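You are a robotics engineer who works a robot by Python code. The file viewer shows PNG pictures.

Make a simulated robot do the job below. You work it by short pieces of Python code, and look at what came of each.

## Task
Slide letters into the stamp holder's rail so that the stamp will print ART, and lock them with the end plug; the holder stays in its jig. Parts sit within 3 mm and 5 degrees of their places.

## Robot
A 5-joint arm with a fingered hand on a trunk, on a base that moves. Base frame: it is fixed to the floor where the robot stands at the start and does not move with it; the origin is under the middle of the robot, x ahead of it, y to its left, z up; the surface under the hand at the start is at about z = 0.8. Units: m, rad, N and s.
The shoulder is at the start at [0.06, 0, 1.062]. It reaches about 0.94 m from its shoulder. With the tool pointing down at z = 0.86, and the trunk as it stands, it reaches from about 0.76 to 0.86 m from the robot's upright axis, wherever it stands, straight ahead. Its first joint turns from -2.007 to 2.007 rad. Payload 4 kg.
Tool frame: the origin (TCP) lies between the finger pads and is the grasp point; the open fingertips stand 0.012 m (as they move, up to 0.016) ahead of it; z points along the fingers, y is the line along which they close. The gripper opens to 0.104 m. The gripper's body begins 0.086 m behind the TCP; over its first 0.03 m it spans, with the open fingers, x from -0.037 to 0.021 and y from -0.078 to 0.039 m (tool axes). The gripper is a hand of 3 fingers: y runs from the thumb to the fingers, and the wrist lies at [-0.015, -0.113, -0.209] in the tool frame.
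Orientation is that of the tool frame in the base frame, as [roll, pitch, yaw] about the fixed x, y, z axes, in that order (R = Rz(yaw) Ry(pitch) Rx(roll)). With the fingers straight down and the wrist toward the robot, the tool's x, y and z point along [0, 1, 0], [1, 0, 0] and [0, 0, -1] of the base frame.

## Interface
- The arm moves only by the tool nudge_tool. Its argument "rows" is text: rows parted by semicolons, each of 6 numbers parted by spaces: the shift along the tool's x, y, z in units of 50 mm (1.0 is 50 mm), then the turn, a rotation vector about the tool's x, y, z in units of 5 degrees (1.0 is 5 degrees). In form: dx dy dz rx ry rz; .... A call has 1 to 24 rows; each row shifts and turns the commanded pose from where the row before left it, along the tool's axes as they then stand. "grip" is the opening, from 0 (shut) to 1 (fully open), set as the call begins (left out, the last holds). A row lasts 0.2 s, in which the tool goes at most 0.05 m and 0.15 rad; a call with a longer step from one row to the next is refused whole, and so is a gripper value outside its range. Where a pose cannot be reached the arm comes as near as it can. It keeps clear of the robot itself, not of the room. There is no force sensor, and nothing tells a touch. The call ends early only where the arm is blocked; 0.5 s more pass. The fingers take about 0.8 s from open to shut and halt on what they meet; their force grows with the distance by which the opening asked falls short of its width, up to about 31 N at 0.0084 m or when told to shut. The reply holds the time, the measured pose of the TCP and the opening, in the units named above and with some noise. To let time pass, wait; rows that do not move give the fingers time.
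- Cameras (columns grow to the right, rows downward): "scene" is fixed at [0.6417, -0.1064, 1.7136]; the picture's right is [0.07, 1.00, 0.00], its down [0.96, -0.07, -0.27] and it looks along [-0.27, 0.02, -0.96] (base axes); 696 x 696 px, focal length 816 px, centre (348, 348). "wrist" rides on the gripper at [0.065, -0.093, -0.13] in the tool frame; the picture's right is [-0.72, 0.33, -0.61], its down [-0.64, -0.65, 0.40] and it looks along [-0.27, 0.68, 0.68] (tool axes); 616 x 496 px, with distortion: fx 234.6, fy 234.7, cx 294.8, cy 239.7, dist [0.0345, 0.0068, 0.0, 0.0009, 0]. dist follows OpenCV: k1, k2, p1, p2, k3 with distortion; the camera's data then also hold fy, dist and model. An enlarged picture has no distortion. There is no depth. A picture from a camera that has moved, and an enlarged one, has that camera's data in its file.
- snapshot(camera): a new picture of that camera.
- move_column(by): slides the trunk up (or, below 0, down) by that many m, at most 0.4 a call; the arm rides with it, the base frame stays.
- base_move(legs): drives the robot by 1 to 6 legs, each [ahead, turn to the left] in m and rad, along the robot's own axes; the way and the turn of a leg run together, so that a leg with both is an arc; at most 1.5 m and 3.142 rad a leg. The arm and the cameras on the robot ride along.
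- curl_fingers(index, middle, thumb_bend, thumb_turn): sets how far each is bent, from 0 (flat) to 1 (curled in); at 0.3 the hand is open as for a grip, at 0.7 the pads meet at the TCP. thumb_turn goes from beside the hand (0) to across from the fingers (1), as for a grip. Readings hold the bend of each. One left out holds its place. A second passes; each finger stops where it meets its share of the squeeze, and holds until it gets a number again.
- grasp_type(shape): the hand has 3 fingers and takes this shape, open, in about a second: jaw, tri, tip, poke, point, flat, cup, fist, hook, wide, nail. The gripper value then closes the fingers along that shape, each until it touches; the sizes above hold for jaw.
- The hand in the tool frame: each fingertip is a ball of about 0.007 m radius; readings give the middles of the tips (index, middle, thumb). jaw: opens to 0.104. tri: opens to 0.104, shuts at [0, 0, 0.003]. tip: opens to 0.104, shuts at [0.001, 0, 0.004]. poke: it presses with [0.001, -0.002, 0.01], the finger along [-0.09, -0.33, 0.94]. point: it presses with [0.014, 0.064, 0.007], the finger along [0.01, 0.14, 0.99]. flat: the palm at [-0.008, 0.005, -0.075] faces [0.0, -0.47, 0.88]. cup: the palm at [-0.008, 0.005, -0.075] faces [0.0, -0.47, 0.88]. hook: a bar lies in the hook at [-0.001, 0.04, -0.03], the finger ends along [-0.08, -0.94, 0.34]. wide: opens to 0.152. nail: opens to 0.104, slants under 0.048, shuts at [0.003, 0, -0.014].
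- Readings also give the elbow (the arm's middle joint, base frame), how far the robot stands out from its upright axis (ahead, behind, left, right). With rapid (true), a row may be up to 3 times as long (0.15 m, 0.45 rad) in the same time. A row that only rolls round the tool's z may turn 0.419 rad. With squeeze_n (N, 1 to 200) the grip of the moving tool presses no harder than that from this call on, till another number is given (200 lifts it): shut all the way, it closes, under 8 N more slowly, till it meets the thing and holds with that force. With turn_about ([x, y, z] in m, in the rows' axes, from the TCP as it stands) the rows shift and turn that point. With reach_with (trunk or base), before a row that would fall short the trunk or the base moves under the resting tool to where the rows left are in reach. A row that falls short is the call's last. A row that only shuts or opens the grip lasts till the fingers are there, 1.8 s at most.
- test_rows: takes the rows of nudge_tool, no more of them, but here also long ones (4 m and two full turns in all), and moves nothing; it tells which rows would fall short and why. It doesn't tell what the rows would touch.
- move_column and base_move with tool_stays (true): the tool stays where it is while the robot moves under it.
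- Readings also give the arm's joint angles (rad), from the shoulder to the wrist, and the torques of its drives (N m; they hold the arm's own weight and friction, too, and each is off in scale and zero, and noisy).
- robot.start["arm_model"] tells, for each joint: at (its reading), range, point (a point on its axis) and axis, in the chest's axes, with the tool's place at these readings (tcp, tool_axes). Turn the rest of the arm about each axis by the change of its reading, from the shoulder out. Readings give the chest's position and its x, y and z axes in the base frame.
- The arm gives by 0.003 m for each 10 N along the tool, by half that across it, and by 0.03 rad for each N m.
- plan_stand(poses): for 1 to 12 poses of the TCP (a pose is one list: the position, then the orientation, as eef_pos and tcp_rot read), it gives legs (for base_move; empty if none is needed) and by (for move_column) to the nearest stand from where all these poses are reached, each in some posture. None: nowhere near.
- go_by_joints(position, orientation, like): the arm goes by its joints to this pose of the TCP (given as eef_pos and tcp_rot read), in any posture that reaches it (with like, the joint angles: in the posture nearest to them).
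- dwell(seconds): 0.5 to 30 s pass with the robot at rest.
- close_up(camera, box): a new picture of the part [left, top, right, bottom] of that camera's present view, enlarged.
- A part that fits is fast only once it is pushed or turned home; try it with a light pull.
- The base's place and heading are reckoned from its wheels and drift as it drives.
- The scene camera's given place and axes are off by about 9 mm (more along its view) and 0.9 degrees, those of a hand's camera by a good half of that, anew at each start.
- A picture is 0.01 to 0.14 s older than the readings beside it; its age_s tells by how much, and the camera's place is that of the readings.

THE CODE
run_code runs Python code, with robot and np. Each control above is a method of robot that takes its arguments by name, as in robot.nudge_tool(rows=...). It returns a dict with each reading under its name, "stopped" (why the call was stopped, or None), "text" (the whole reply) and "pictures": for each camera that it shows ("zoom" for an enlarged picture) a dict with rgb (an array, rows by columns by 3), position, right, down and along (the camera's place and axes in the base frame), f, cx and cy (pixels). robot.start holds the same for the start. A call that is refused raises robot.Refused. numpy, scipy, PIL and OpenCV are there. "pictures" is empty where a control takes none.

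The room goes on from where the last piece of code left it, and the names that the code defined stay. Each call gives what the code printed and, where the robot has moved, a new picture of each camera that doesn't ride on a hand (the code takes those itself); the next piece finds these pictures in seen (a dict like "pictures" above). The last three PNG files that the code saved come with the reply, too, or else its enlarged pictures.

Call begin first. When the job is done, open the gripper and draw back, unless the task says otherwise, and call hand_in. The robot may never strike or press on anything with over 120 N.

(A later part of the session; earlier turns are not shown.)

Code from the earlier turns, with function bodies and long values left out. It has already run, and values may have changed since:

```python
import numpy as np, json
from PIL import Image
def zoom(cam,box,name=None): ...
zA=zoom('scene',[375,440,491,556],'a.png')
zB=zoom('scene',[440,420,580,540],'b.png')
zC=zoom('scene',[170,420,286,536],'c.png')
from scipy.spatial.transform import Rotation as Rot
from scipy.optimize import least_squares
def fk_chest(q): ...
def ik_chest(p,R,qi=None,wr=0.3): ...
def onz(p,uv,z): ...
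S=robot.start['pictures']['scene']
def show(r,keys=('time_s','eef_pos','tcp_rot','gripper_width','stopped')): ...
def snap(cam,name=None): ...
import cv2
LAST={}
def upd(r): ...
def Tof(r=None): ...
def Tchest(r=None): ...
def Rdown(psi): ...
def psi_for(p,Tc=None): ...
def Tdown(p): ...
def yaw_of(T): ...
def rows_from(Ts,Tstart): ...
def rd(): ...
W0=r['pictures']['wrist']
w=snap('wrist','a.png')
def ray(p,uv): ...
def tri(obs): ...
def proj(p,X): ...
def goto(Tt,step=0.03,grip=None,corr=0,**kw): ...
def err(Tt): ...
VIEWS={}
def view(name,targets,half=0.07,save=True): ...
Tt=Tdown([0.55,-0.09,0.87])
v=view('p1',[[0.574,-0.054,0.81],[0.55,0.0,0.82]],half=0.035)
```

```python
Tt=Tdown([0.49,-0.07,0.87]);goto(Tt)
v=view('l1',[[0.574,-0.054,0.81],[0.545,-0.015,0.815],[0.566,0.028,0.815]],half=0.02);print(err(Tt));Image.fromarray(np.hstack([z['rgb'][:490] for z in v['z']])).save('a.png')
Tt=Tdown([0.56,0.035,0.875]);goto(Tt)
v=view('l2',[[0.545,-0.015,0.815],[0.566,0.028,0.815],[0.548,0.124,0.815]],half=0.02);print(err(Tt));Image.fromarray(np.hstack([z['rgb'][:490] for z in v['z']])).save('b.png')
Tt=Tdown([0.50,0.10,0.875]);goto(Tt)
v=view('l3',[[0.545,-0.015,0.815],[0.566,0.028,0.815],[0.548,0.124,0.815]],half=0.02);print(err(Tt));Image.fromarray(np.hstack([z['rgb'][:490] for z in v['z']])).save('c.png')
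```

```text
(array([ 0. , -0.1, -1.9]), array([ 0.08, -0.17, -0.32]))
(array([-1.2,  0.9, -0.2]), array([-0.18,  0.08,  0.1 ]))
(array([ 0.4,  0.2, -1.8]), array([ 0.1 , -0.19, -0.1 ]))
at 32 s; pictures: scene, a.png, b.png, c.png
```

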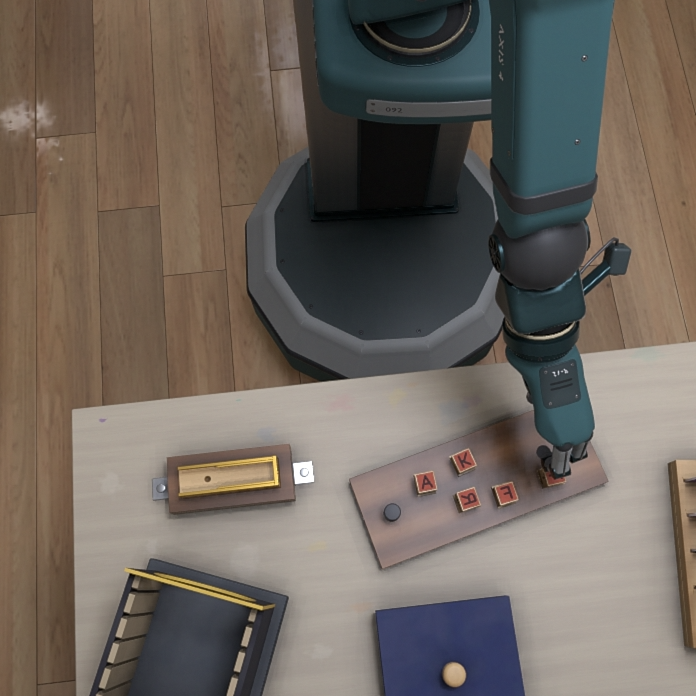

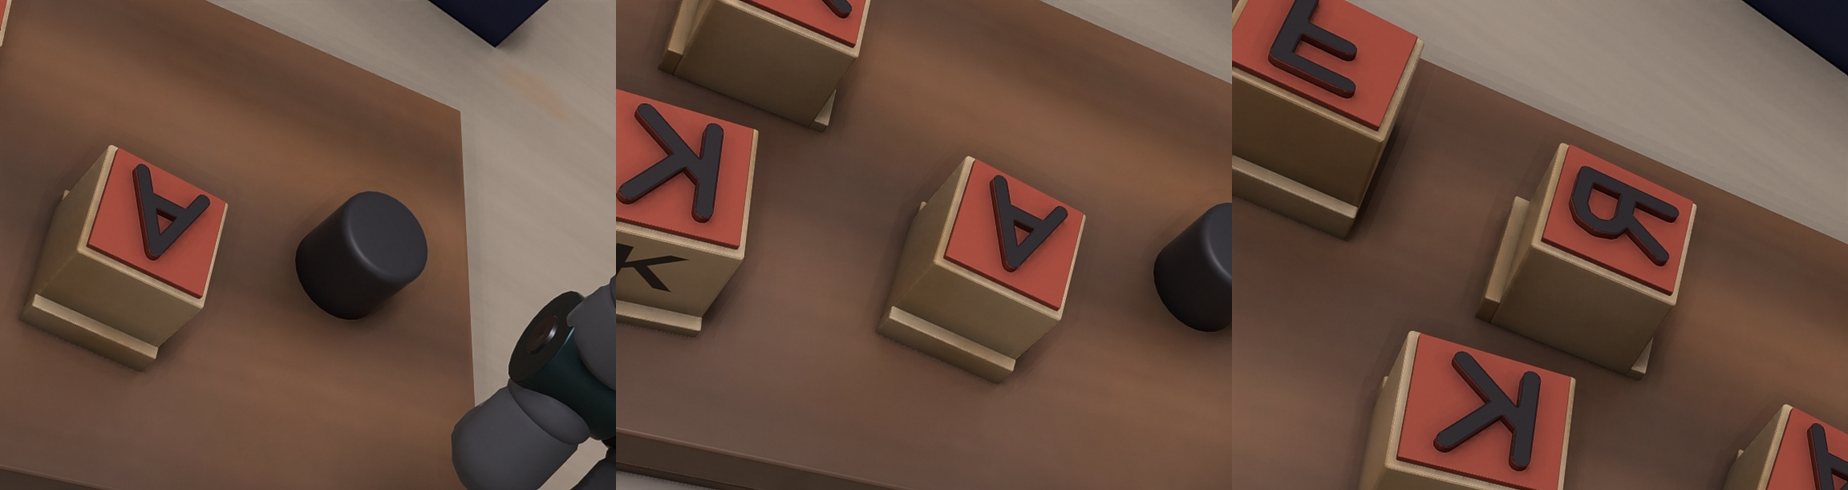

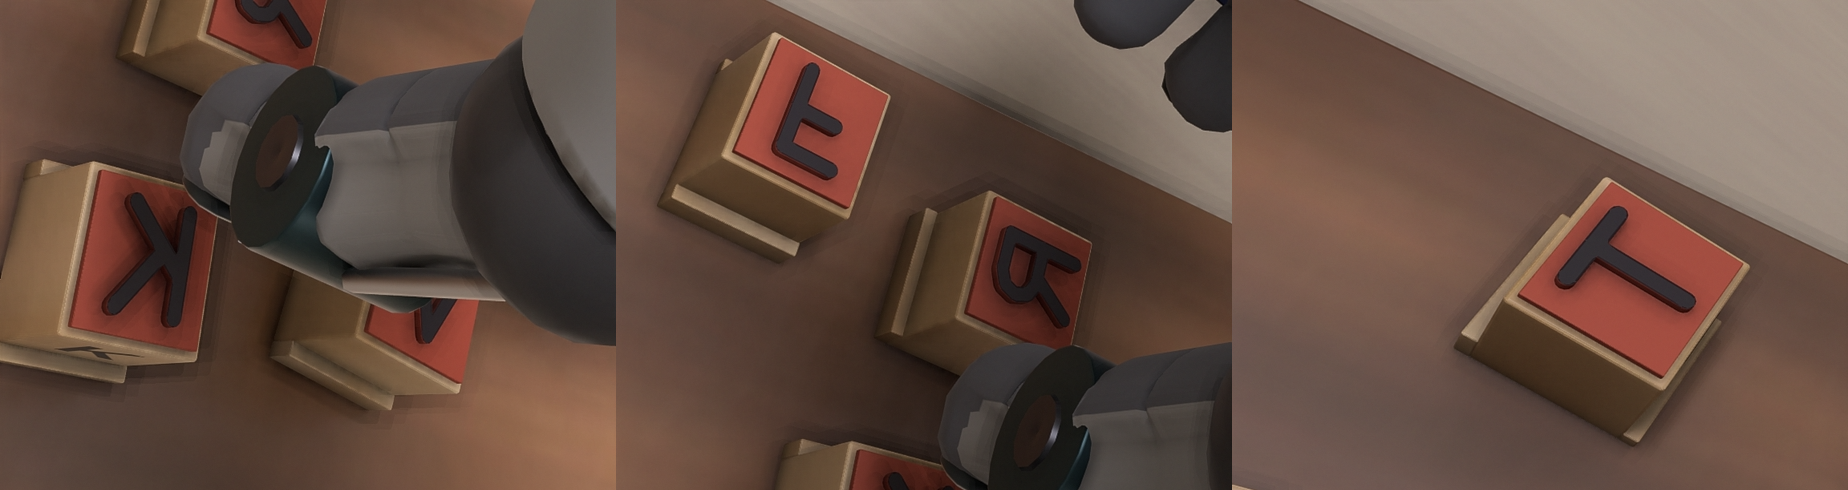

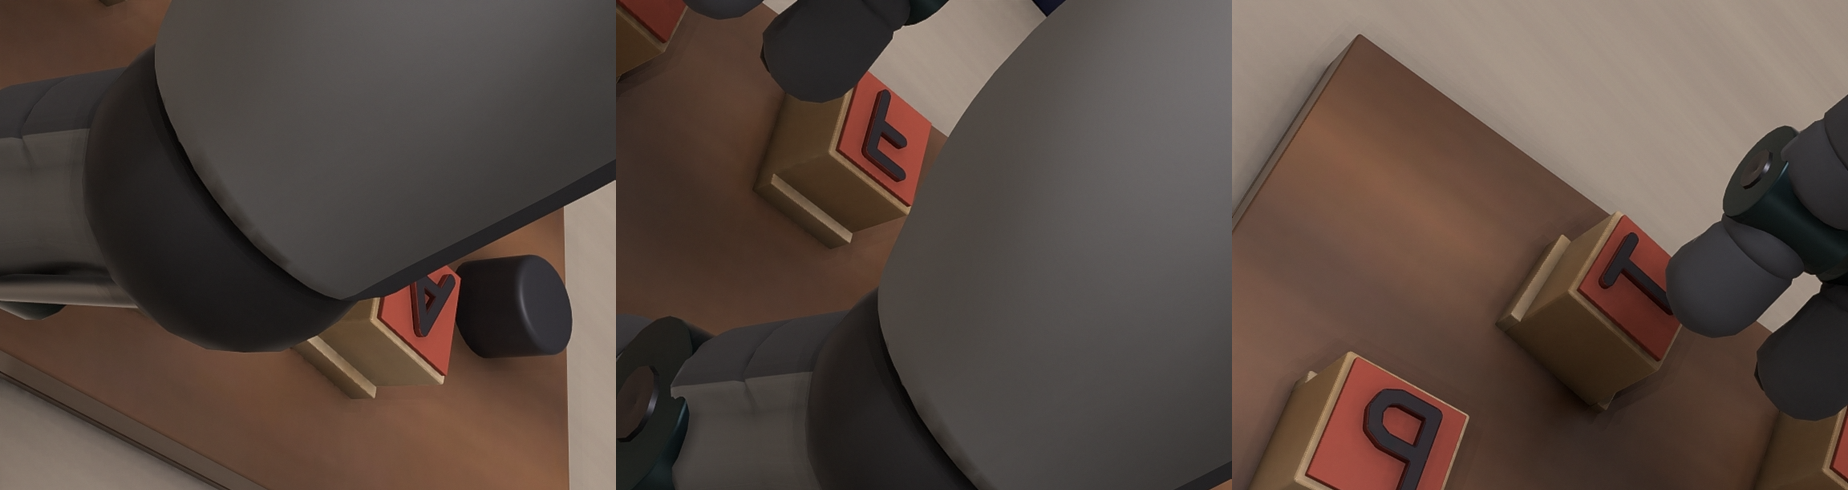

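```python
from scipy.ndimage import map_coordinates, gaussian_filter
def redness(rgb):
    f=rgb.astype(float);return (f[...,0]-f[...,1])/(f[...,0]+f[...,1]+10)
def find_quads(p,minarea=1500):
    rgb=p['rgb'];rn=redness(rgb);f=rgb.astype(float)
    m=((rn>0.28)&(f[...,0]>70)&((f[...,1]-f[...,2])<0.16*f[...,0])).astype(np.uint8)
    m=cv2.morphologyEx(m,cv2.MORPH_OPEN,np.ones((3,3),np.uint8))
    cs,_=cv2.findContours(m,cv2.RETR_EXTERNAL,cv2.CHAIN_APPROX_NONE);out=[]
    H,Wd=m.shape
    sig=gaussian_filter(f[...,0]-f[...,1],0.7)
    for c in cs:
        if cv2.contourArea(c)<minarea: continue
        x,y,ww,hh=cv2.boundingRect(c)
        if x<3 or y<3 or x+ww>Wd-3 or y+hh>H-3: continue
        h=cv2.convexHull(c);ap=cv2.approxPolyDP(h,0.035*cv2.arcLength(h,True),True)[:,0].astype(float)
        if len(ap)!=4 or cv2.contourArea(c)<0.93*cv2.contourArea(h): continue
        cen=ap.mean(0);ap=ap[np.argsort(-np.arctan2(ap[:,1]-cen[1],ap[:,0]-cen[0]))] # ccw on screen
        L=[];rs=[]
        for i in range(4):
            a,b=ap[i],ap[(i+1)%4];t=(b-a)/np.linalg.norm(b-a);n=np.array([t[1],-t[0]]);n=n*np.sign(n@((a+b)/2-cen))
            P=[];ss=np.arange(-9,6.01,0.25)
            for s in np.linspace(0.1,0.9,25):
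                q=a+(b-a)*s;pts=q[None]+ss[:,None]*n[None];v=map_coordinates(sig,[pts[:,1],pts[:,0]],order=1,mode='nearest')
                g=-np.gradient(v);g=np.convolve(g,np.ones(3)/3,'same')
                pk=[k for k in range(2,len(g)-2) if g[k]>=g[k-1] and g[k]>g[k+1] and g[k]>0.5*g.max()]
                if not pk: continue
                k=pk[0];dk=0.5*(g[k-1]-g[k+1])/(g[k-1]-2*g[k]+g[k+1]);P.append(q+n*(ss[k]+0.25*dk))
            P=np.array(P,np.float32);vx,vy,x0,y0=cv2.fitLine(P,cv2.DIST_HUBER,0.3,0.01,0.01).ravel()
            nn=np.array([-vy,vx]);L.append((nn,nn@np.array([x0,y0])));rs.append(np.median(np.abs(P@nn-L[-1][1])))
        Q=np.array([np.linalg.solve(np.array([L[i-1][0],L[i][0]]),np.array([L[i-1][1],L[i][1]])) for i in range(4)])+0.5
        if max(rs)<0.6: out.append(Q)
    return out
def Tpose(p,pitch=0,roll=0):
    # pitch about tool x (arm plane), roll about the last joint's axis; keeps the pose reachable
    Tc=Tchest();s=(Tc@np.array([0.06,0,0,1]))[:2];d=np.array(p[:2])-s
    Rl=Rot.from_euler('x',pitch).as_matrix()@Rot.from_rotvec(np.array([0,0.6018,0.7986])*roll).as_matrix()
    off=(Rl@np.array([0.0151,0.1135,0.2092]))[0]
    psi=np.arctan2(d[1],d[0])-np.arcsin(off/np.linalg.norm(d))
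    T=np.eye(4);T[:3,:3]=Rdown(psi)@Rl;T[:3,3]=p;return T
def gj(T):
    return upd(robot.go_by_joints(position=[float(x) for x in T[:3,3]],orientation=[float(x) for x in Rot.from_matrix(T[:3,:3]).as_euler('xyz')],like=[float(x) for x in LAST['joint angles']]))
LET=[[0.545,-0.015,0.825],[0.566,0.028,0.825],[0.548,0.124,0.825]]
goto(Tdown([0.55,0.0,0.93]))
for nm,p,pi,ro in [('t1',[0.55,-0.03,0.92],-0.45,0),('t2',[0.52,-0.02,0.92],0.3,0),('t3',[0.55,0.0,0.93],0,0.5),('t4',[0.55,-0.05,0.93],0,-0.5)]:
    Tt=Tpose(p,pi,ro);r=gj(Tt);v=view(nm,LET,half=0.02);print(nm,r['stopped'],err(Tt),[len(find_quads(z)) for z in v['z']],LAST['chest position'])
Image.fromarray(np.vstack([np.hstack([VIEWS[n]['full']['rgb'] for n in ns]) for ns in (('t1','t2'),('t3','t4'))])).save('a.png')
for n in ('p1','l1','l2','l3'): print(n,[len(find_quads(z)) for z in VIEWS[n]['z']])
print([len(find_quads(z)) for z in (zA,zB)])
im=VIEWS['l1']['z'][2]['rgb'].copy()
for Q in find_quads(VIEWS['l1']['z'][2]): cv2.polylines(im,[np.int32((Q-0.5)*16)],True,(0,255,0),1,cv2.LINE_AA,4)
Image.fromarray(im).save('b.png')
```

```text
t1 None (array([ 0.7, -0.1, -1. ]), array([-0.22,  0.1 ,  0.02])) [1, 1, 0] [0.0004, -0.0008, 1.0617]
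t2 None (array([ 1.2, -0.2,  0. ]), array([-0.01, -0.08,  0.16])) [2, 2, 1] [0.0004, -0.0008, 1.0617]
t3 None (array([-0.1,  0.2,  0.1]), array([-0.08, -0.07, -0.06])) [2, 2, 1] [0.0004, -0.0008, 1.0617]
t4 None (array([ 1.6, -1.2,  0.6]), array([ 0.  ,  0.12, -0.12])) [1, 2, 1] [0.0005, -0.0008, 1.0617]
p1 [0, 1]
l1 [1, 0, 2]
l2 [0, 1, 1]
l3 [0, 0, 0]
[3, 5]
at 43 s; pictures: scene, a.png, b.png
```

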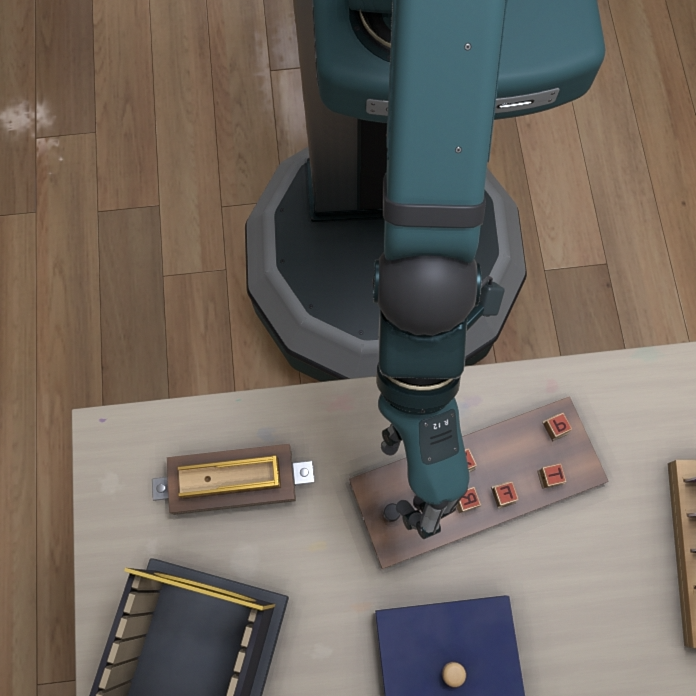

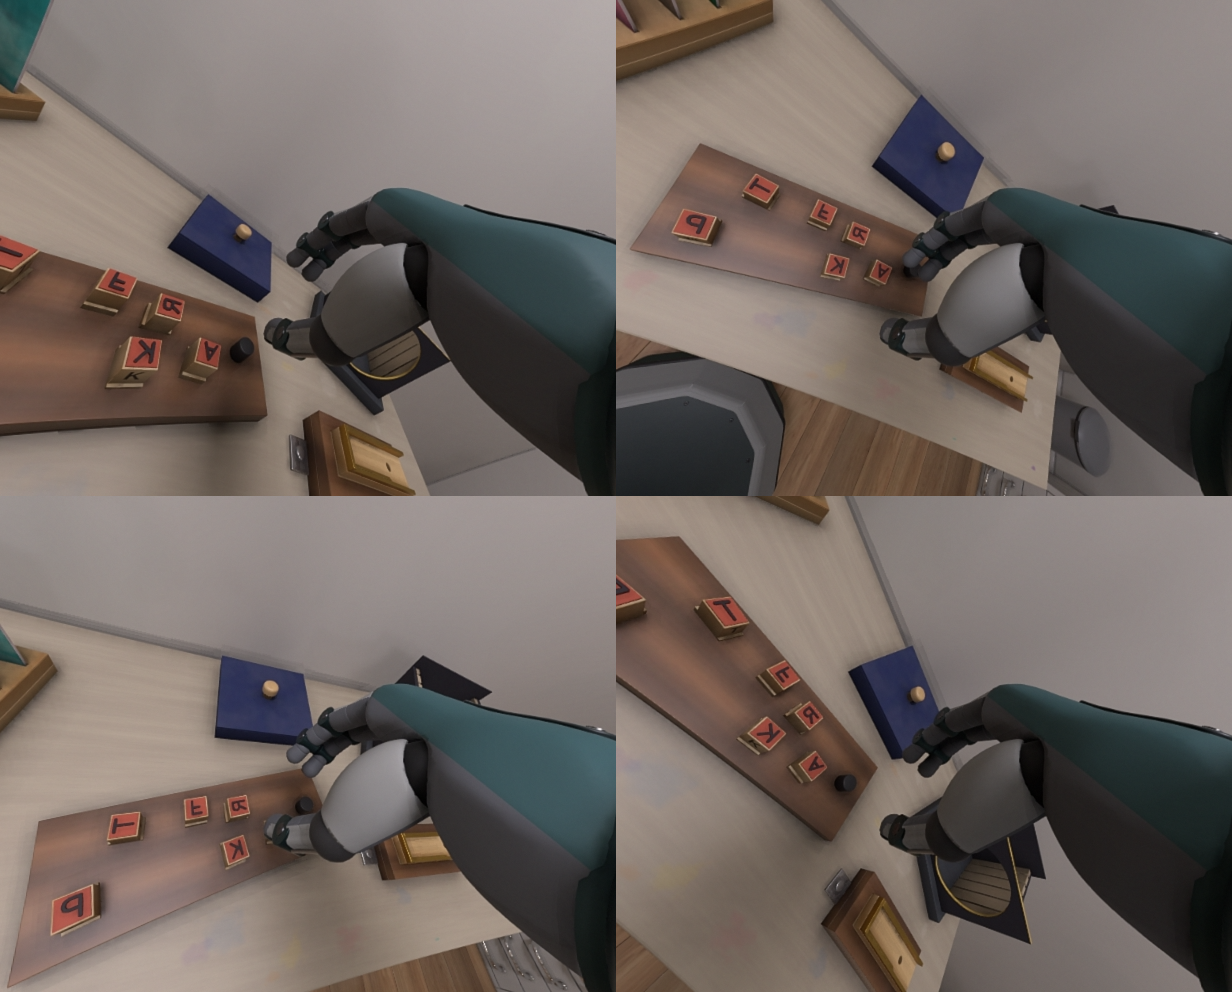

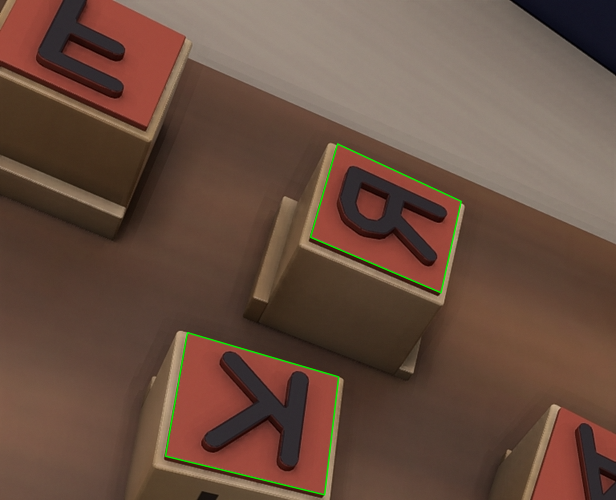

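```python
def camT(p):
    T=np.eye(4);M=np.array([p['right'],p['down'],p['along']]).T;U,_,Vt=np.linalg.svd(M);T[:3,:3]=U@Vt;T[:3,3]=p['position'];return T
def se3(v):
    T=np.eye(4);T[:3,:3]=Rot.from_rotvec(v[3:6]).as_matrix();T[:3,3]=v[:3];return T
def projT(p,T,X):
    X=np.atleast_2d(X);c=(X-T[:3,3])@T[:3,:3];x=c[:,0]/c[:,2];y=c[:,1]/c[:,2]
    if p.get('dist') is not None:
        k1,k2,p1,p2,k3=p['dist'];r2=x*x+y*y;s=1+k1*r2+k2*r2*r2+k3*r2**3
        x,y=x*s+2*p1*x*y+p2*(r2+2*x*x),y*s+p1*(r2+2*y*y)+2*p2*x*y
    return np.c_[p['cx']+p['f']*x,p['cy']+p.get('fy',p['f'])*y]
def onzT(p,T,uv,z):
    d=T[:3,:3]@np.array([(uv[0]-p['cx'])/p['f'],(uv[1]-p['cy'])/p['f'],1]);o=T[:3,3];return o+d*(z-o[2])/d[2]
L0={'A':(426,482,187),'R':(468,499,101),'T':(554,475,98),'K':(463,461,15),'F':(505,494,188),'P':(557,426,20)}
L0={k:np.r_[onz(S,v[:2],0.828)[:2],np.radians(v[2])] for k,v in L0.items()}
def redc(l,z,a,b):
    # l: x,y,direction of the glyph's top ; a along top direction, b across
    u=np.array([np.cos(l[2]),np.sin(l[2]),0]);v=np.array([-u[1],u[0],0]);c=np.array([l[0],l[1],z])
    return np.array([c+u*a/2*s+v*b/2*t for s,t in ((1,1),(-1,1),(-1,-1),(1,-1))])
OBS=[]
def addobs(vn,p):
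    for Q in find_quads(p):
        X=np.array([onzT(p,camT(p),q,0.828) for q in Q]);c=X.mean(0)
        k=min(L0,key=lambda k:np.linalg.norm(L0[k][:2]-c[:2]))
        M=redc(L0[k],0.828,.019,.019);M=M-M.mean(0)
        sh=min(range(4),key=lambda s:np.linalg.norm(np.roll(X-c,s,0)-M))
        OBS.append((vn,p,k,np.roll(Q,sh,0)))
for z in (zA,zB): addobs('scene',z)
for n in ('p1','l1','l2','l3','t1','t2','t3','t4'):
    for z in VIEWS[n]['z']: addobs(n,z)
print([(o[0],o[2]) for o in OBS])
vn=sorted(set(o[0] for o in OBS)-{'scene'});ln=list(L0)
def unpack(x):
    return x[:6],x[6:12],x[12:15],{k:x[15+3*i:18+3*i] for i,k in enumerate(ln)},{k:x[33+6*i:39+6*i] for i,k in enumerate(vn)}
def resid(x,pr=True):
    dw,ds,(z,a,b),Ls,dv=unpack(x);R=[]
    for n,p,k,Q in OBS:
        T=camT(p)@se3(ds) if n=='scene' else camT(p)@se3(dv[n])@se3(dw)
        R.append(((projT(p,T,redc(Ls[k],z,a,b))-Q)/0.5).ravel())
    if pr:
        R+= [dw[:3]/0.004,dw[3:]/0.007,ds[:3]/0.008,ds[3:]/0.012]+[np.r_[dv[n][:3]/0.0003,dv[n][3:]/0.001] for n in vn]
    return np.concatenate(R)
x0=np.r_[np.zeros(12),0.828,.019,.019,np.concatenate([L0[k] for k in ln]),np.zeros(6*len(vn))]
s=least_squares(resid,x0,x_scale=1e-3,loss='soft_l1')
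dw,ds,zab,Ls,dv=unpack(s.x)
sd=np.sqrt(np.diag(np.linalg.inv(s.jac.T@s.jac)))
print('rms px',0.5*np.sqrt(np.mean(resid(s.x,False)**2)));print('dw',dw*1000,sd[:6]*1000);print('ds',ds*1000,sd[6:12]*1000);print(zab*1000,sd[12:15]*1000)
for k in ln: print(k,Ls[k][:2],np.degrees(Ls[k][2]))
for n in vn: print(n,dv[n]*1000)
```

```text
[('scene', 'R'), ('scene', 'A'), ('scene', 'K'), ('scene', 'R'), ('scene', 'F'), ('scene', 'T'), ('scene', 'K'), ('scene', 'P'), ('p1', 'A'), ('l1', 'A'), ('l1', 'K'), ('l1', 'R'), ('l2', 'F'), ('l2', 'T'), ('t1', 'A'), ('t1', 'R'), ('t2', 'A'), ('t2', 'K'), ('t2', 'R'), ('t2', 'F'), ('t2', 'T'), ('t3', 'K'), ('t3', 'R'), ('t3', 'F'), ('t3', 'R'), ('t3', 'T'), ('t4', 'A'), ('t4', 'K'), ('t4', 'R'), ('t4', 'T')]
rms px 0.1439779739196148
dw [-2.9792 -4.9725  0.4079 -1.1137  3.3457 -2.412 ] [0.7636 0.6302 0.9552 1.7379 1.5967 1.9963]
ds [  7.053    5.8678  13.583    3.7449 -11.719   -5.6334] [3.7888 4.8126 3.2563 5.4766 4.3631 2.5424]
[834.6111  18.0324  18.0253] [1.066  0.0753 0.0756]
A [ 0.5456 -0.0193] 187.2623177206188
R [0.566  0.0236] 103.9408872083283
T [0.5467 0.1164] 98.71168658102401
K [0.5257 0.0231] 19.858975212995116
F [0.5628 0.0636] 192.81785226188651
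P [0.4939 0.1288] 20.879430539857704
l1 [ 0.1051 -0.156   0.1213  0.2169  0.3786  0.1407]
l2 [-0.5413 -0.5525  0.0345  1.6684 -0.7328 -0.5266]
p1 [-0.7151 -0.1233 -0.0865  0.1001 -0.5958  0.2558]
t1 [ 0.3579  0.1913 -0.2659 -0.0834  0.046  -0.8585]
t2 [ 0.0947  0.5007  0.2405 -1.4107  0.5425 -0.3241]
t3 [-0.0913 -0.1197  0.1054  0.1626  0.3697  1.2271]
t4 [ 0.2543  0.2474 -0.1746 -0.5088 -0.0591  0.2216]
at 43 s; pictures: none, as the robot has not moved
```

```python
DW=se3(dw);DS=se3(ds)
def isscene(p): return abs(p['position'][2]-1.7136)<1e-3
def CT(p): return camT(p)@(DS if isscene(p) else DW)
def tri2(obs):
    A=np.zeros((3,3));b=np.zeros(3);rs=[]
    for p,uv in obs:
        T=CT(p);d=T[:3,:3]@np.array([(uv[0]-p['cx'])/p['f'],(uv[1]-p['cy'])/p['f'],1]);d/=np.linalg.norm(d);M=np.eye(3)-np.outer(d,d);A+=M;b+=M@T[:3,3];rs.append((T[:3,3],d))
    X=np.linalg.solve(A,b)
    return X,[round(1000*float(np.linalg.norm(np.cross(X-o,d))),2) for o,d in rs]
h1,h2,h3=[VIEWS[n]['z'][0] for n in ('h1','h2','h3')]
PP={'closed+x':[(zC,(650,390)),(h1,(73,132)),(h3,(84,133))],
'closed-x':[(zC,(635,215)),(h1,(55,320)),(h3,(62,353))],
'open+x outer':[(zC,(53,456)),(h1,(542,194)),(h2,(604,179))],
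'open+x inner':[(zC,(52,441)),(h2,(605,191))],
'open-x inner':[(zC,(49,298)),(h2,(611,313)),(h3,(541,329))],
'open-x outer':[(zC,(48,283)),(h2,(612,327)),(h3,(543,347))],
'lip+x':[(zC,(294,402)),(h1,(381,196)),(h2,(388,187))],
'lip-x':[(zC,(289,284)),(h2,(388,305)),(h3,(381,316))],
'hole':[(zC,(226,354)),(h1,(414,263.5)),(h2,(447.5,258))]}
for k,o in PP.items(): print(k,*tri2(o))
def crop(p,box,sc=3):
    im=Image.fromarray(p['rgb']).crop(box);return np.array(im.resize((im.width*sc,im.height*sc),Image.BICUBIC))
Image.fromarray(crop(h2,(316,140,616,380),4)).save('a.png')
Image.fromarray(crop(VIEWS['l2']['z'][1],(20,10,300,280),4)).save('b.png')
Image.fromarray(crop(h1,(0,110,300,360),4)).save('c.png')
```

```text
closed+x [ 0.5402 -0.1737  0.8408] [0.75, 0.31, 0.51]
closed-x [ 0.5093 -0.1754  0.8402] [0.57, 0.26, 0.39]
open+x outer [ 0.545  -0.2775  0.8413] [0.81, 0.22, 0.6]
open+x inner [ 0.5423 -0.2778  0.8412] [0.71, 0.71]
open-x inner [ 0.5172 -0.279   0.8378] [0.85, 0.44, 0.47]
open-x outer [ 0.5143 -0.2792  0.8377] [0.67, 0.54, 0.17]
lip+x [ 0.5382 -0.2354  0.8413] [0.85, 0.23, 0.64]
lip-x [ 0.5174 -0.2366  0.8389] [0.63, 0.42, 0.43]
hole [ 0.5281 -0.2485  0.8336] [0.85, 0.13, 0.73]
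at 43 s; pictures: a.png, b.png, c.png
```

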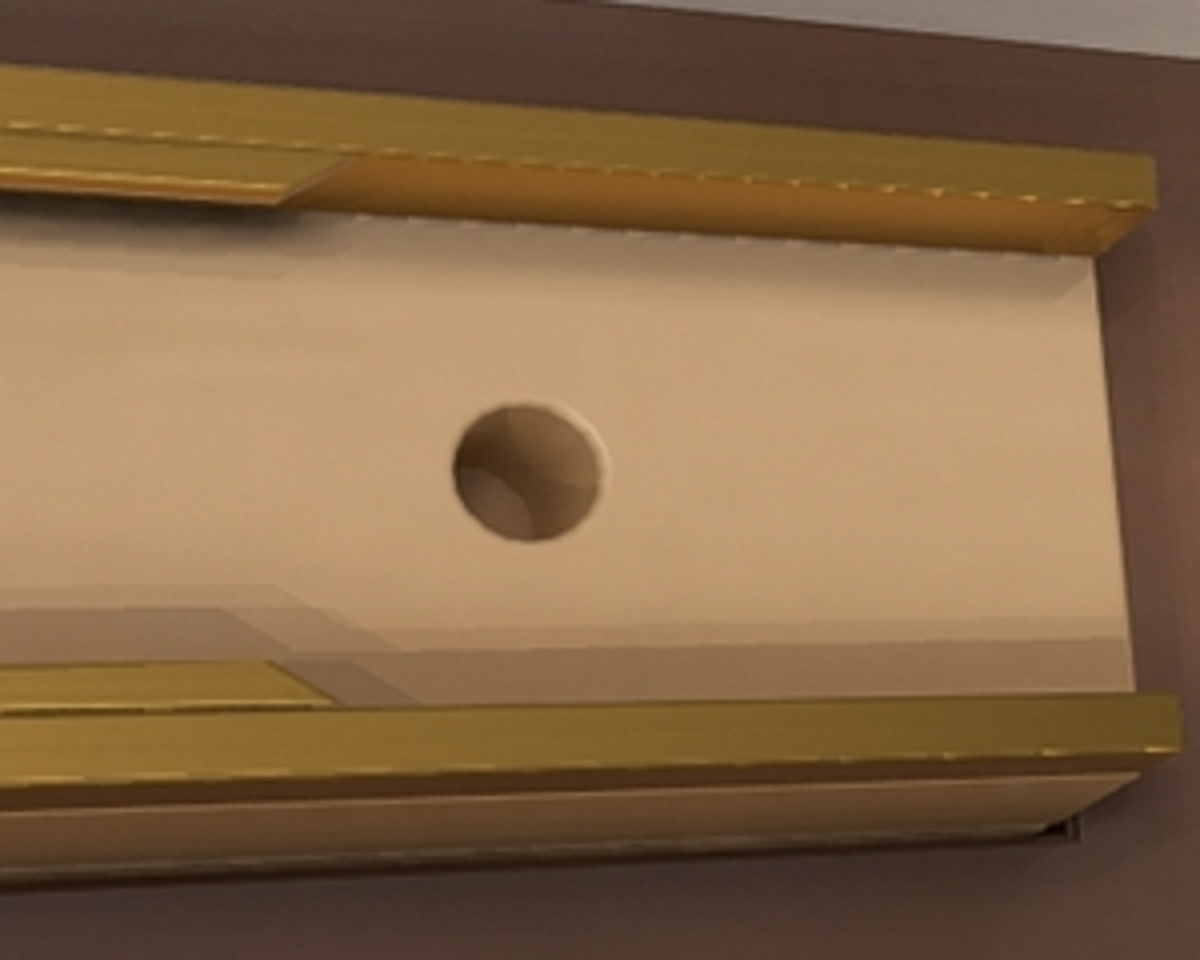

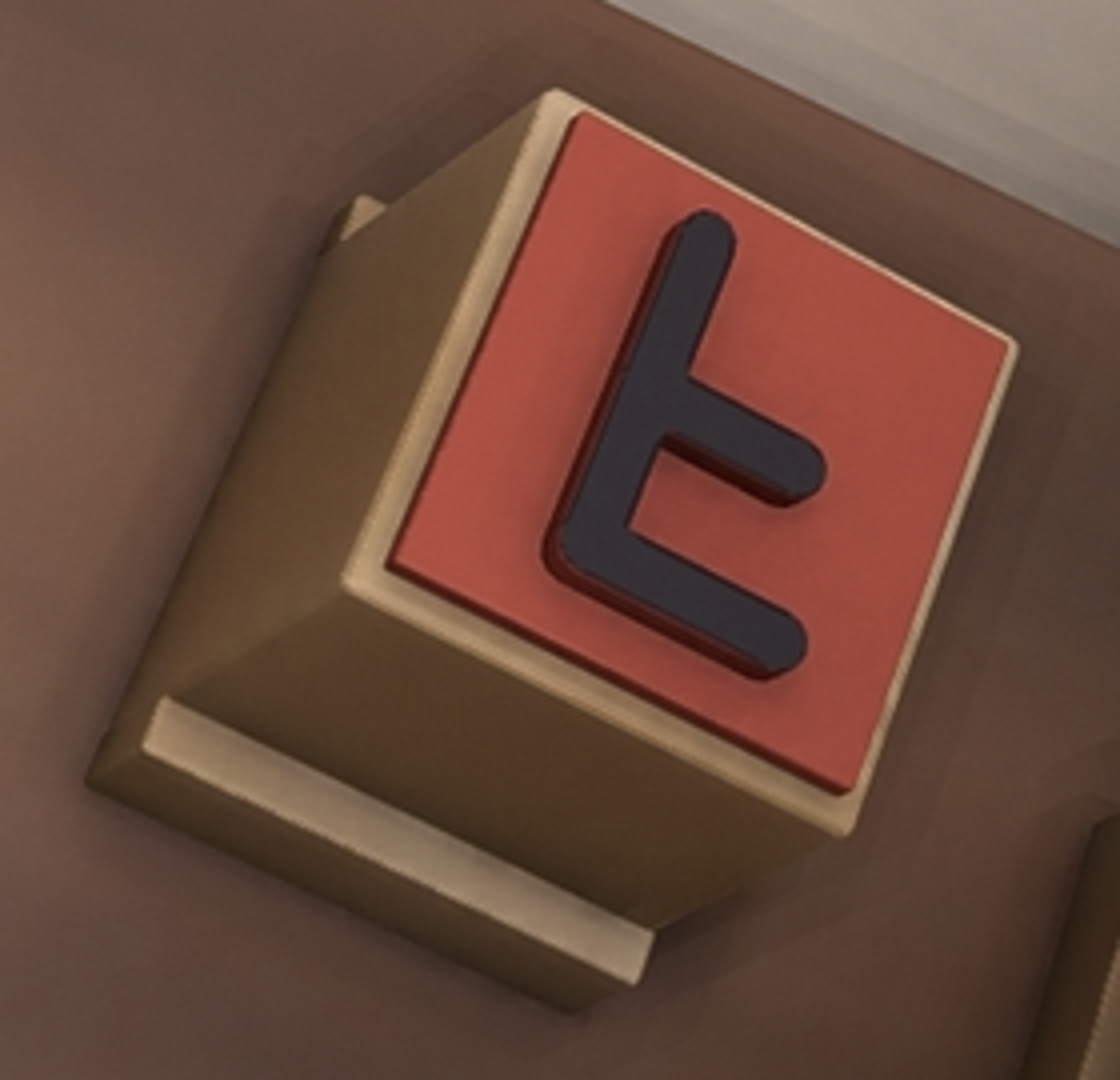

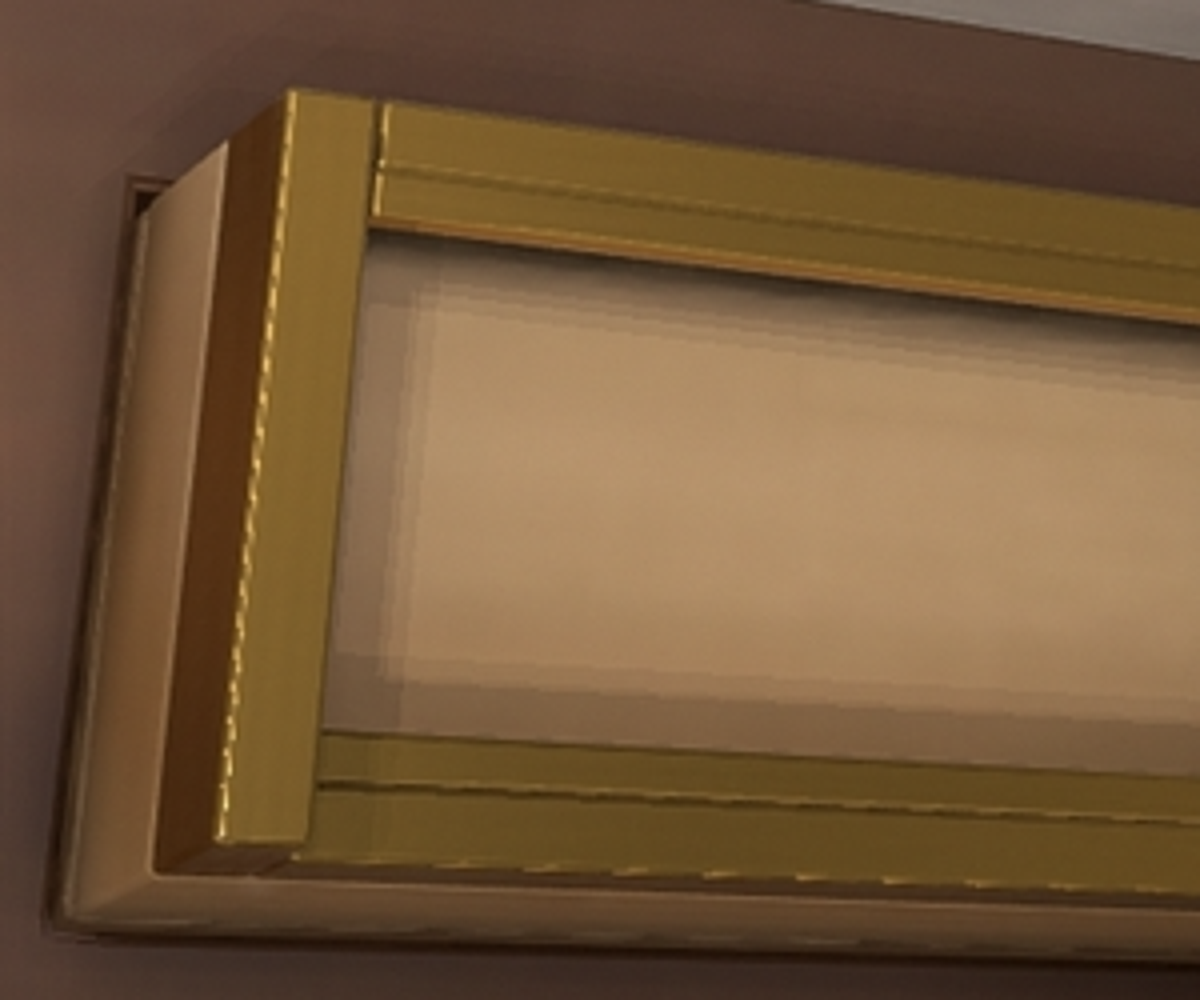

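```python
pF=VIEWS['l2']['z'][1];TF=camT(pF)@se3(dv['l2'])@DW
def lpt(l,a,b,z):
    u=np.array([np.cos(l[2]),np.sin(l[2]),0]);v=np.array([-u[1],u[0],0]);return np.array([l[0],l[1],z])+u*a+v*b
def rb(x):
    hb,hf,hw,zt,zf,z0=x;l=Ls['F']
    P=[(-hb,-hw,zt,(548,85)),(-hb,hw,zt,(1021,343)),(hb,hw,zt,(852,838)),(hb,-hw,zt,(338,583)),(hf,-hw,zf,(141,751)),(hf,hw,zf,(637,987)),(hb,-hw,zf,(163,697)),(hb,hw,zf,(657,931)),(hf,-hw,z0,(84,780)),(hf,hw,z0,(573,1014)),(-hf,-hw,zf,(360,194))]
    return np.concatenate([projT(pF,TF,lpt(l,a,b,z))[0]-(np.array(uv)/4+(20,10)) for a,b,z,uv in P])
sb=least_squares(rb,[.01,.012,.01,.834,.814,.81],x_scale=1e-3);print('block',sb.x*1000,np.round(sb.fun,1))
c2=lambda u,v:(316+u/4,140+v/4);c1=lambda u,v:(u/4,110+v/4)
# name: (s key, n key, sign, z key)
HO=[('zC','eo','wo',1,'H',(650,390)),('zC','eo','wo',-1,'H',(635,215)),('zC','op','wo',1,'H',(53,456)),('zC','op','wi',1,'H',(52,441)),('zC','op','wi',-1,'H',(49,298)),('zC','op','wo',-1,'H',(48,283)),('zC','lt','wl',1,'H',(294,402)),('zC','lt','wl',-1,'H',(289,284)),('zC','0','0',1,'0',(226,354)),
('h1','eo','wo',1,'H',c1(287,89)),('h1','eo','wo',-1,'H',c1(217,842)),('h1','ei','wo',1,'H',c1(379,100)),('h1','ei','wo',-1,'H',c1(306,845)),('h1','ei','wl',1,'H',c1(371,216)),('h1','ei','wl',-1,'H',c1(322,731)),('h1','eo','wo',1,'0',c1(227,141)),('h1','eo','wo',-1,'0',c1(153,874)),('h1','op','wo',1,'H',(542,194)),('h1','0','0',1,'0',(414,263.5)),('h1','lt','wl',1,'H',(381,196)),
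('h2','op','wo',1,'H',c2(1156,157)),('h2','op','wi',1,'H',c2(1159,209)),('h2','op','wi',1,'0',c2(1096,256)),('h2','op','wi',-1,'H',c2(1178,692)),('h2','op','wo',-1,'H',c2(1182,751)),('h2','op','wo',-1,'0',c2(1140,774)),('h2','lt','wl',1,'H',c2(291,190)),('h2','lt','wl',-1,'H',c2(271,659)),('h2','lr','wi',1,'H',c2(352,153)),('h2','lr','wi',-1,'H',c2(340,706)),('h2','0','0',1,'0',c2(531,471)),
('h3','eo','wo',1,'H',(84,133)),('h3','eo','wo',-1,'H',(62,353)),('h3','op','wi',-1,'H',(541,329)),('h3','op','wo',-1,'H',(543,347)),('h3','lt','wl',-1,'H',(381,316))]
HP=dict(zC=zC,h1=h1,h2=h2,h3=h3);hk=['op','lr','lt','ei','eo','wo','wi','wl','H']
def hpt(h,s,n,z):
    N=np.array([np.cos(h[3]),np.sin(h[3]),0]);E=np.array([-N[1],N[0],0]);return np.array(h[:3])+E*s+N*n+np.array([0,0,z])
nx=len(s.x)
def resid2(x,pr=True):
    R=[resid(x[:nx],pr)];h=x[nx:nx+4];D=dict(zip(hk,x[nx+4:nx+13]));D['0']=0;dh={n:x[nx+13+6*i:nx+19+6*i] for i,n in enumerate(('h1','h2','h3'))}
    for n,a,b,sg,z,uv in HO:
        p=HP[n];T=camT(p)@se3(x[6:12]) if n=='zC' else camT(p)@se3(dh[n])@se3(x[:6])
        R.append((projT(p,T,hpt(h,D[a],sg*D[b],D[z]))[0]-uv)/1.0)
    if pr: R+=[np.r_[d[:3]/0.0003,d[3:]/0.001] for d in dh.values()]
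    return np.concatenate(R)
x0=np.r_[s.x,.528,-.2485,.8336,0.045,-.03,.01,.013,.07,.074,.0155,.0125,.0105,.006,np.zeros(18)]
s2=least_squares(resid2,x0,x_scale=1e-3,loss='soft_l1')
dw,ds,zab,Ls,dv=unpack(s2.x[:nx]);HOLD=s2.x[nx:nx+4];HD=dict(zip(hk,s2.x[nx+4:nx+13]))
DW=se3(dw);DS=se3(ds)
print(dw*1000,ds*1000,zab*1000);print(HOLD,np.degrees(HOLD[3]));print({k:round(v*1000,2) for k,v in HD.items()})
print(np.round(resid2(s2.x,False)[-2*len(HO):],1));print(s2.x[nx+13:].reshape(3,6)*1000)
for k in ln: print(k,Ls[k][:2],np.degrees(Ls[k][2]))
```

```text
block [  9.8241  11.5602  10.0659 833.2974 817.9641 813.1778] [-0.3  0.6  0.1  1.1  0.1 -0.6  0.2 -1.  -1.8 -2.2 -1.3 -1.6 -2.3  0.2 -2.2  1.4 -1.  -0.9 -0.2 -1.1  4.9 -2.4]
[-2.9372 -5.2118  1.0781 -2.0196  3.6824 -3.2858] [  7.4409   9.3282  16.411    7.0749 -11.8265  -5.9677] [835.0328  17.9545  17.9493]
[ 0.5282 -0.2482  0.8341  0.0466] 2.6680464764958427
{'op': np.float64(-29.36), 'lr': np.float64(10.38), 'lt': np.float64(12.61), 'ei': np.float64(70.12), 'eo': np.float64(73.91), 'wo': np.float64(15.43), 'wi': np.float64(12.68), 'wl': np.float64(10.6), 'H': np.float64(6.92)}
[-0.2  1.3 -0.1  0.1  2.4  1.2  2.6  0.3 -1.7 -2.5 -1.5 -3.1  1.6  0.5 -1.2 -3.1  0.3  0.5  0.9  0.3 -0.6  0.4 -0.1  0.5  1.1  0.6 -0.6 -1.1 -0.1 -1.9  1.5
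 -1.3  0.4 -0.  -3.   1.1  0.2 -0.3 -2.   1.3 -3.   1.1 -2.5  0.4 -1.3  0.4  4.8 -1.3  5.2 -2.4 -0.   1.  -1.3  0.7  5.1 -1.1 -3.5  0.2  1.9 -1.2  0.2  0.8
 -1.1  0.6 -2.1 -1.4  3.8  0.5  3.2 -1.9  0.7  0.8]
[[-0.0203  0.0815  0.3187 -0.3687 -0.13    0.4539]
 [-0.0672  0.0276  0.1569 -0.0487 -0.3392 -0.6028]
 [ 0.2319 -0.0698 -1.9492 -0.1943  1.8564 -0.7186]]
A [ 0.5457 -0.0193] 187.27069467095737
R [0.566  0.0234] 103.94871816405822
T [0.5467 0.1158] 98.71378234899281
K [0.5259 0.0229] 19.867590150818067
F [0.5628 0.0633] 192.82745399932531
P [0.4941 0.1282] 20.875466263120586
at 43 s; pictures: none, as the robot has not moved
```

```python
hk=['op','lr','lt','ei','eo','wo','wi','wl','H','Hm','He']
HO2=[]
for n,a,b,sg,z,uv in HO:
    if z=='H' and (a=='eo' or (a=='ei' and b=='wo')): z='He'
    elif z=='H' and sg<0: z='Hm'
    HO2.append((n,a,b,sg,z,uv))
nh=len(hk)
def resid2(x,pr=True):
    R=[resid(x[:nx],pr)];h=x[nx:nx+4];D=dict(zip(hk,x[nx+4:nx+4+nh]));D['0']=0;dh={n:x[nx+4+nh+6*i:nx+10+nh+6*i] for i,n in enumerate(('h1','h2','h3'))}
    for n,a,b,sg,z,uv in HO2:
        p=HP[n];T=camT(p)@se3(x[6:12]) if n=='zC' else camT(p)@se3(dh[n])@se3(x[:6])
        R.append((projT(p,T,hpt(h,D[a],sg*D[b],D[z]))[0]-uv)/1.0)
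    if pr: R+=[np.r_[d[:3]/0.0003,d[3:]/0.001] for d in dh.values()]
    return np.concatenate(R)
x0=np.r_[s.x,.528,-.2485,.8336,0.045,-.03,.01,.013,.07,.074,.0155,.0125,.0105,.007,.005,.007,np.zeros(18)]
s2=least_squares(resid2,x0,x_scale=1e-3,loss='soft_l1')
dw,ds,zab,Ls,dv=unpack(s2.x[:nx]);HOLD=s2.x[nx:nx+4];HD=dict(zip(hk,s2.x[nx+4:nx+4+nh]))
DW=se3(dw);DS=se3(ds)
print(dw*1000,ds*1000,zab*1000);print(HOLD,np.degrees(HOLD[3]));print({k:round(float(v)*1000,2) for k,v in HD.items()})
print(np.round(resid2(s2.x,False)[-2*len(HO):],1));print(s2.x[nx+4+nh:].reshape(3,6)*1000)
for k in ln: print(k,Ls[k][:2],np.degrees(Ls[k][2]))
TF=camT(pF)@se3(dv['l2'])@DW
def rb(x):
    hb,hf,hw,zt,zf,z0,zf2=x;l=Ls['F']
    P=[(-hb,-hw,zt,(548,85)),(-hb,hw,zt,(1021,343)),(hb,hw,zt,(852,838)),(hb,-hw,zt,(338,583)),(hf,-hw,zf,(141,751)),(hf,hw,zf,(637,987)),(hb,-hw,zf,(163,697)),(hb,hw,zf,(657,931)),(hf,-hw,z0,(84,780)),(hf,hw,z0,(573,1014)),(-hf,-hw,zf2,(360,194))]
    return np.concatenate([projT(pF,TF,lpt(l,a,b,z))[0]-(np.array(uv)/4+(20,10)) for a,b,z,uv in P])
sb=least_squares(rb,[.01,.012,.01,.834,.814,.81,.813],x_scale=1e-3);print('block',sb.x*1000,np.round(sb.fun,1))
Image.fromarray(crop(VIEWS['p1']['z'][1],(20,0,340,230),4)).save('a.png')
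Image.fromarray(crop(VIEWS['l1']['z'][2],(230,130,480,390),4)).save('b.png')
```

```text
[-2.8658 -5.0226  1.1696 -0.9814  3.3778 -3.008 ] [  6.7774   6.9698  16.7005   4.0879 -11.2019  -6.5619] [834.9339  17.9617  17.9551]
[ 0.5285 -0.2483  0.8342  0.0479] 2.745043086662135
{'op': -29.55, 'lr': 9.97, 'lt': 12.55, 'ei': 70.23, 'eo': 74.04, 'wo': 15.37, 'wi': 12.46, 'wl': 10.37, 'H': 7.69, 'Hm': 4.55, 'He': 7.27}
[ 0.1  0.4  0.1 -0.3  0.1  0.9  0.3 -1.  -0.4  1.  -0.3 -0.6  0.1 -1.2  0.2  0.2 -0.1  0.6  0.7  0.3 -0.5 -0.2 -0.1  0.6  1.4  0.   0.3 -0.7 -5.8 -0.3  0.6
 -0.6 -0.2 -0.2 -0.5  0.5 -0.  -0.3  0.1  1.6 -0.9 -0.5 -0.3 -0.6 -0.8  0.8 -0.1  0.1  0.3 -0.4  0.6 -0.1  0.1 -0.1  1.3  0.7 -0.1 -0.7  0.1  0.5 -0.1  0.2
  0.4  0.3 -0.5 -0.1  1.1  0.3  0.6 -1.1 -3.1  0.8]
[[ 0.0566 -0.0685  0.1475 -0.066   0.252   0.5619]
 [ 0.0393 -0.0395  0.0561  0.2418 -0.0554 -0.2696]
 [ 0.0202  0.3409 -0.2468 -0.7962  0.1974 -0.2069]]
A [ 0.5459 -0.0193] 187.29882446538423
R [0.5662 0.0234] 103.97999228758053
T [0.5468 0.1159] 98.74873388146078
K [0.526  0.0229] 19.898752296248094
F [0.5629 0.0633] 192.8570029682713
P [0.4942 0.1282] 20.923454462464687
block [  9.8962  11.9353   9.9697 833.6286 819.1664 814.2647 816.1717] [ 0.3  0.1  0.1  0.3 -0.5 -0.   0.3 -0.  -0.3 -0.7 -0.1 -0.3  0.  -0.5 -0.3  0.6  0.1  0.7  0.5  0.4 -0.  -0. ]
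at 43 s; pictures: a.png, b.png
```

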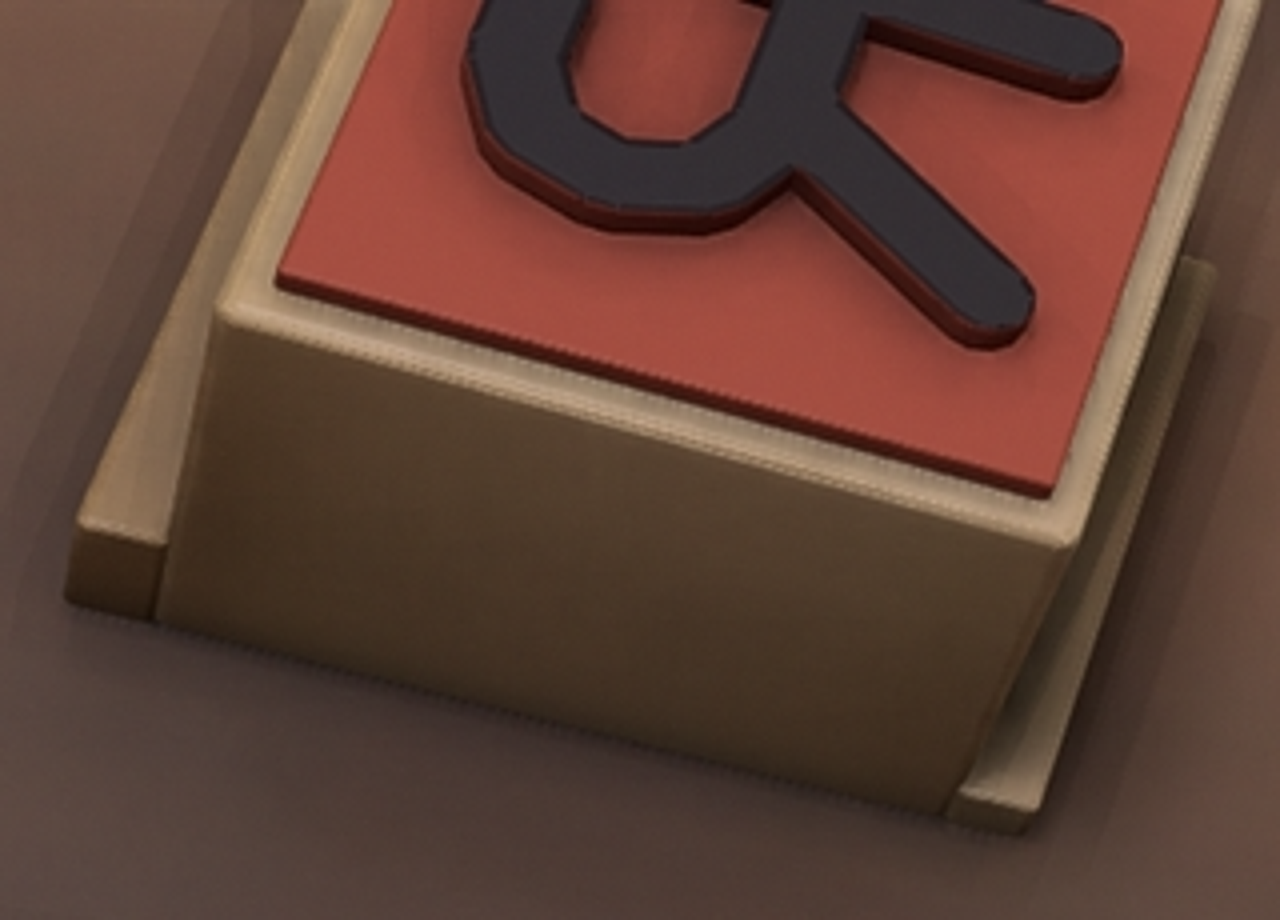

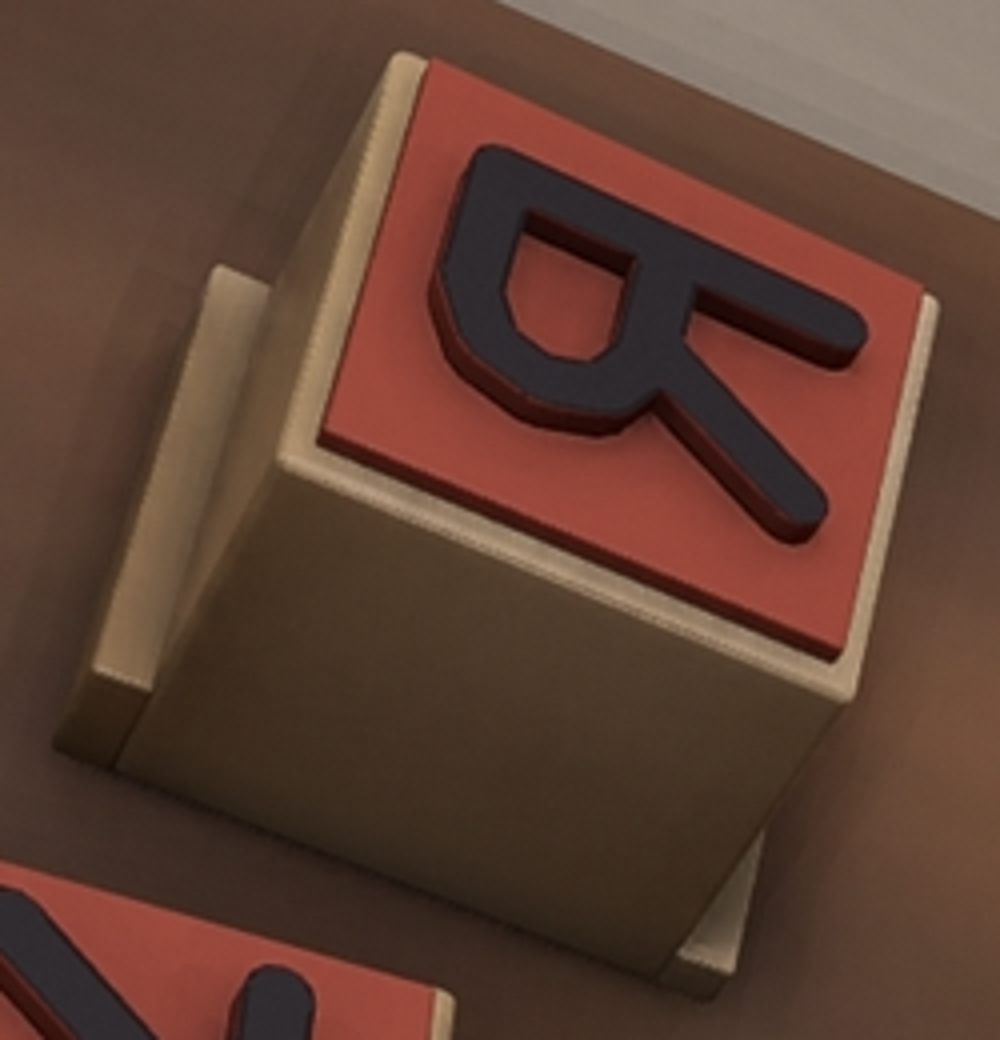

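```python
Tt=Tpose([0.52,0.0,1.15],0,0);r=gj(Tt);print(r['stopped'],err(Tt))
ims=[];ROOM=[]
for p,pi,ro in [([0.52,0.0,1.15],0.3,0),([0.33,0.40,1.15],0.0,0),([0.0,0.5,1.15],0.0,0),([0.0,0.5,1.15],0.5,0)]:
    Tt=Tpose(p,pi,ro)
    try: r=gj(Tt)
    except robot.Refused as e: print('ref',e);continue
    rd();w=snap('wrist');ims.append(w['rgb']);ROOM.append(w);print(r['stopped'],err(Tt),LAST['stands out'])
while len(ims)<4: ims.append(ims[-1]*0)
Image.fromarray(np.vstack([np.hstack(ims[:2]),np.hstack(ims[2:])])).save('a.png')
```

```text
None (array([ 0.4, -0.1, -0.2]), array([ 0.  ,  0.09, -0.15]))
None (array([-0.5, -0.1, -0.6]), array([ 0.05, -0.08, -0.15])) [0.591, 0.286, 0.326, 0.326]
None (array([0. , 0.5, 1.7]), array([-0.02,  0.01, -0.13])) [0.381, 0.286, 0.453, 0.326]
None (array([ 0.7,  1.3, -0.7]), array([-0.21, -0.02, -0.03])) [0.286, 0.286, 0.565, 0.326]
None (array([-0.7,  0.3, -0.2]), array([ 0.08,  0.01, -0.03])) [0.286, 0.286, 0.581, 0.326]
at 53 s; pictures: scene, a.png
```

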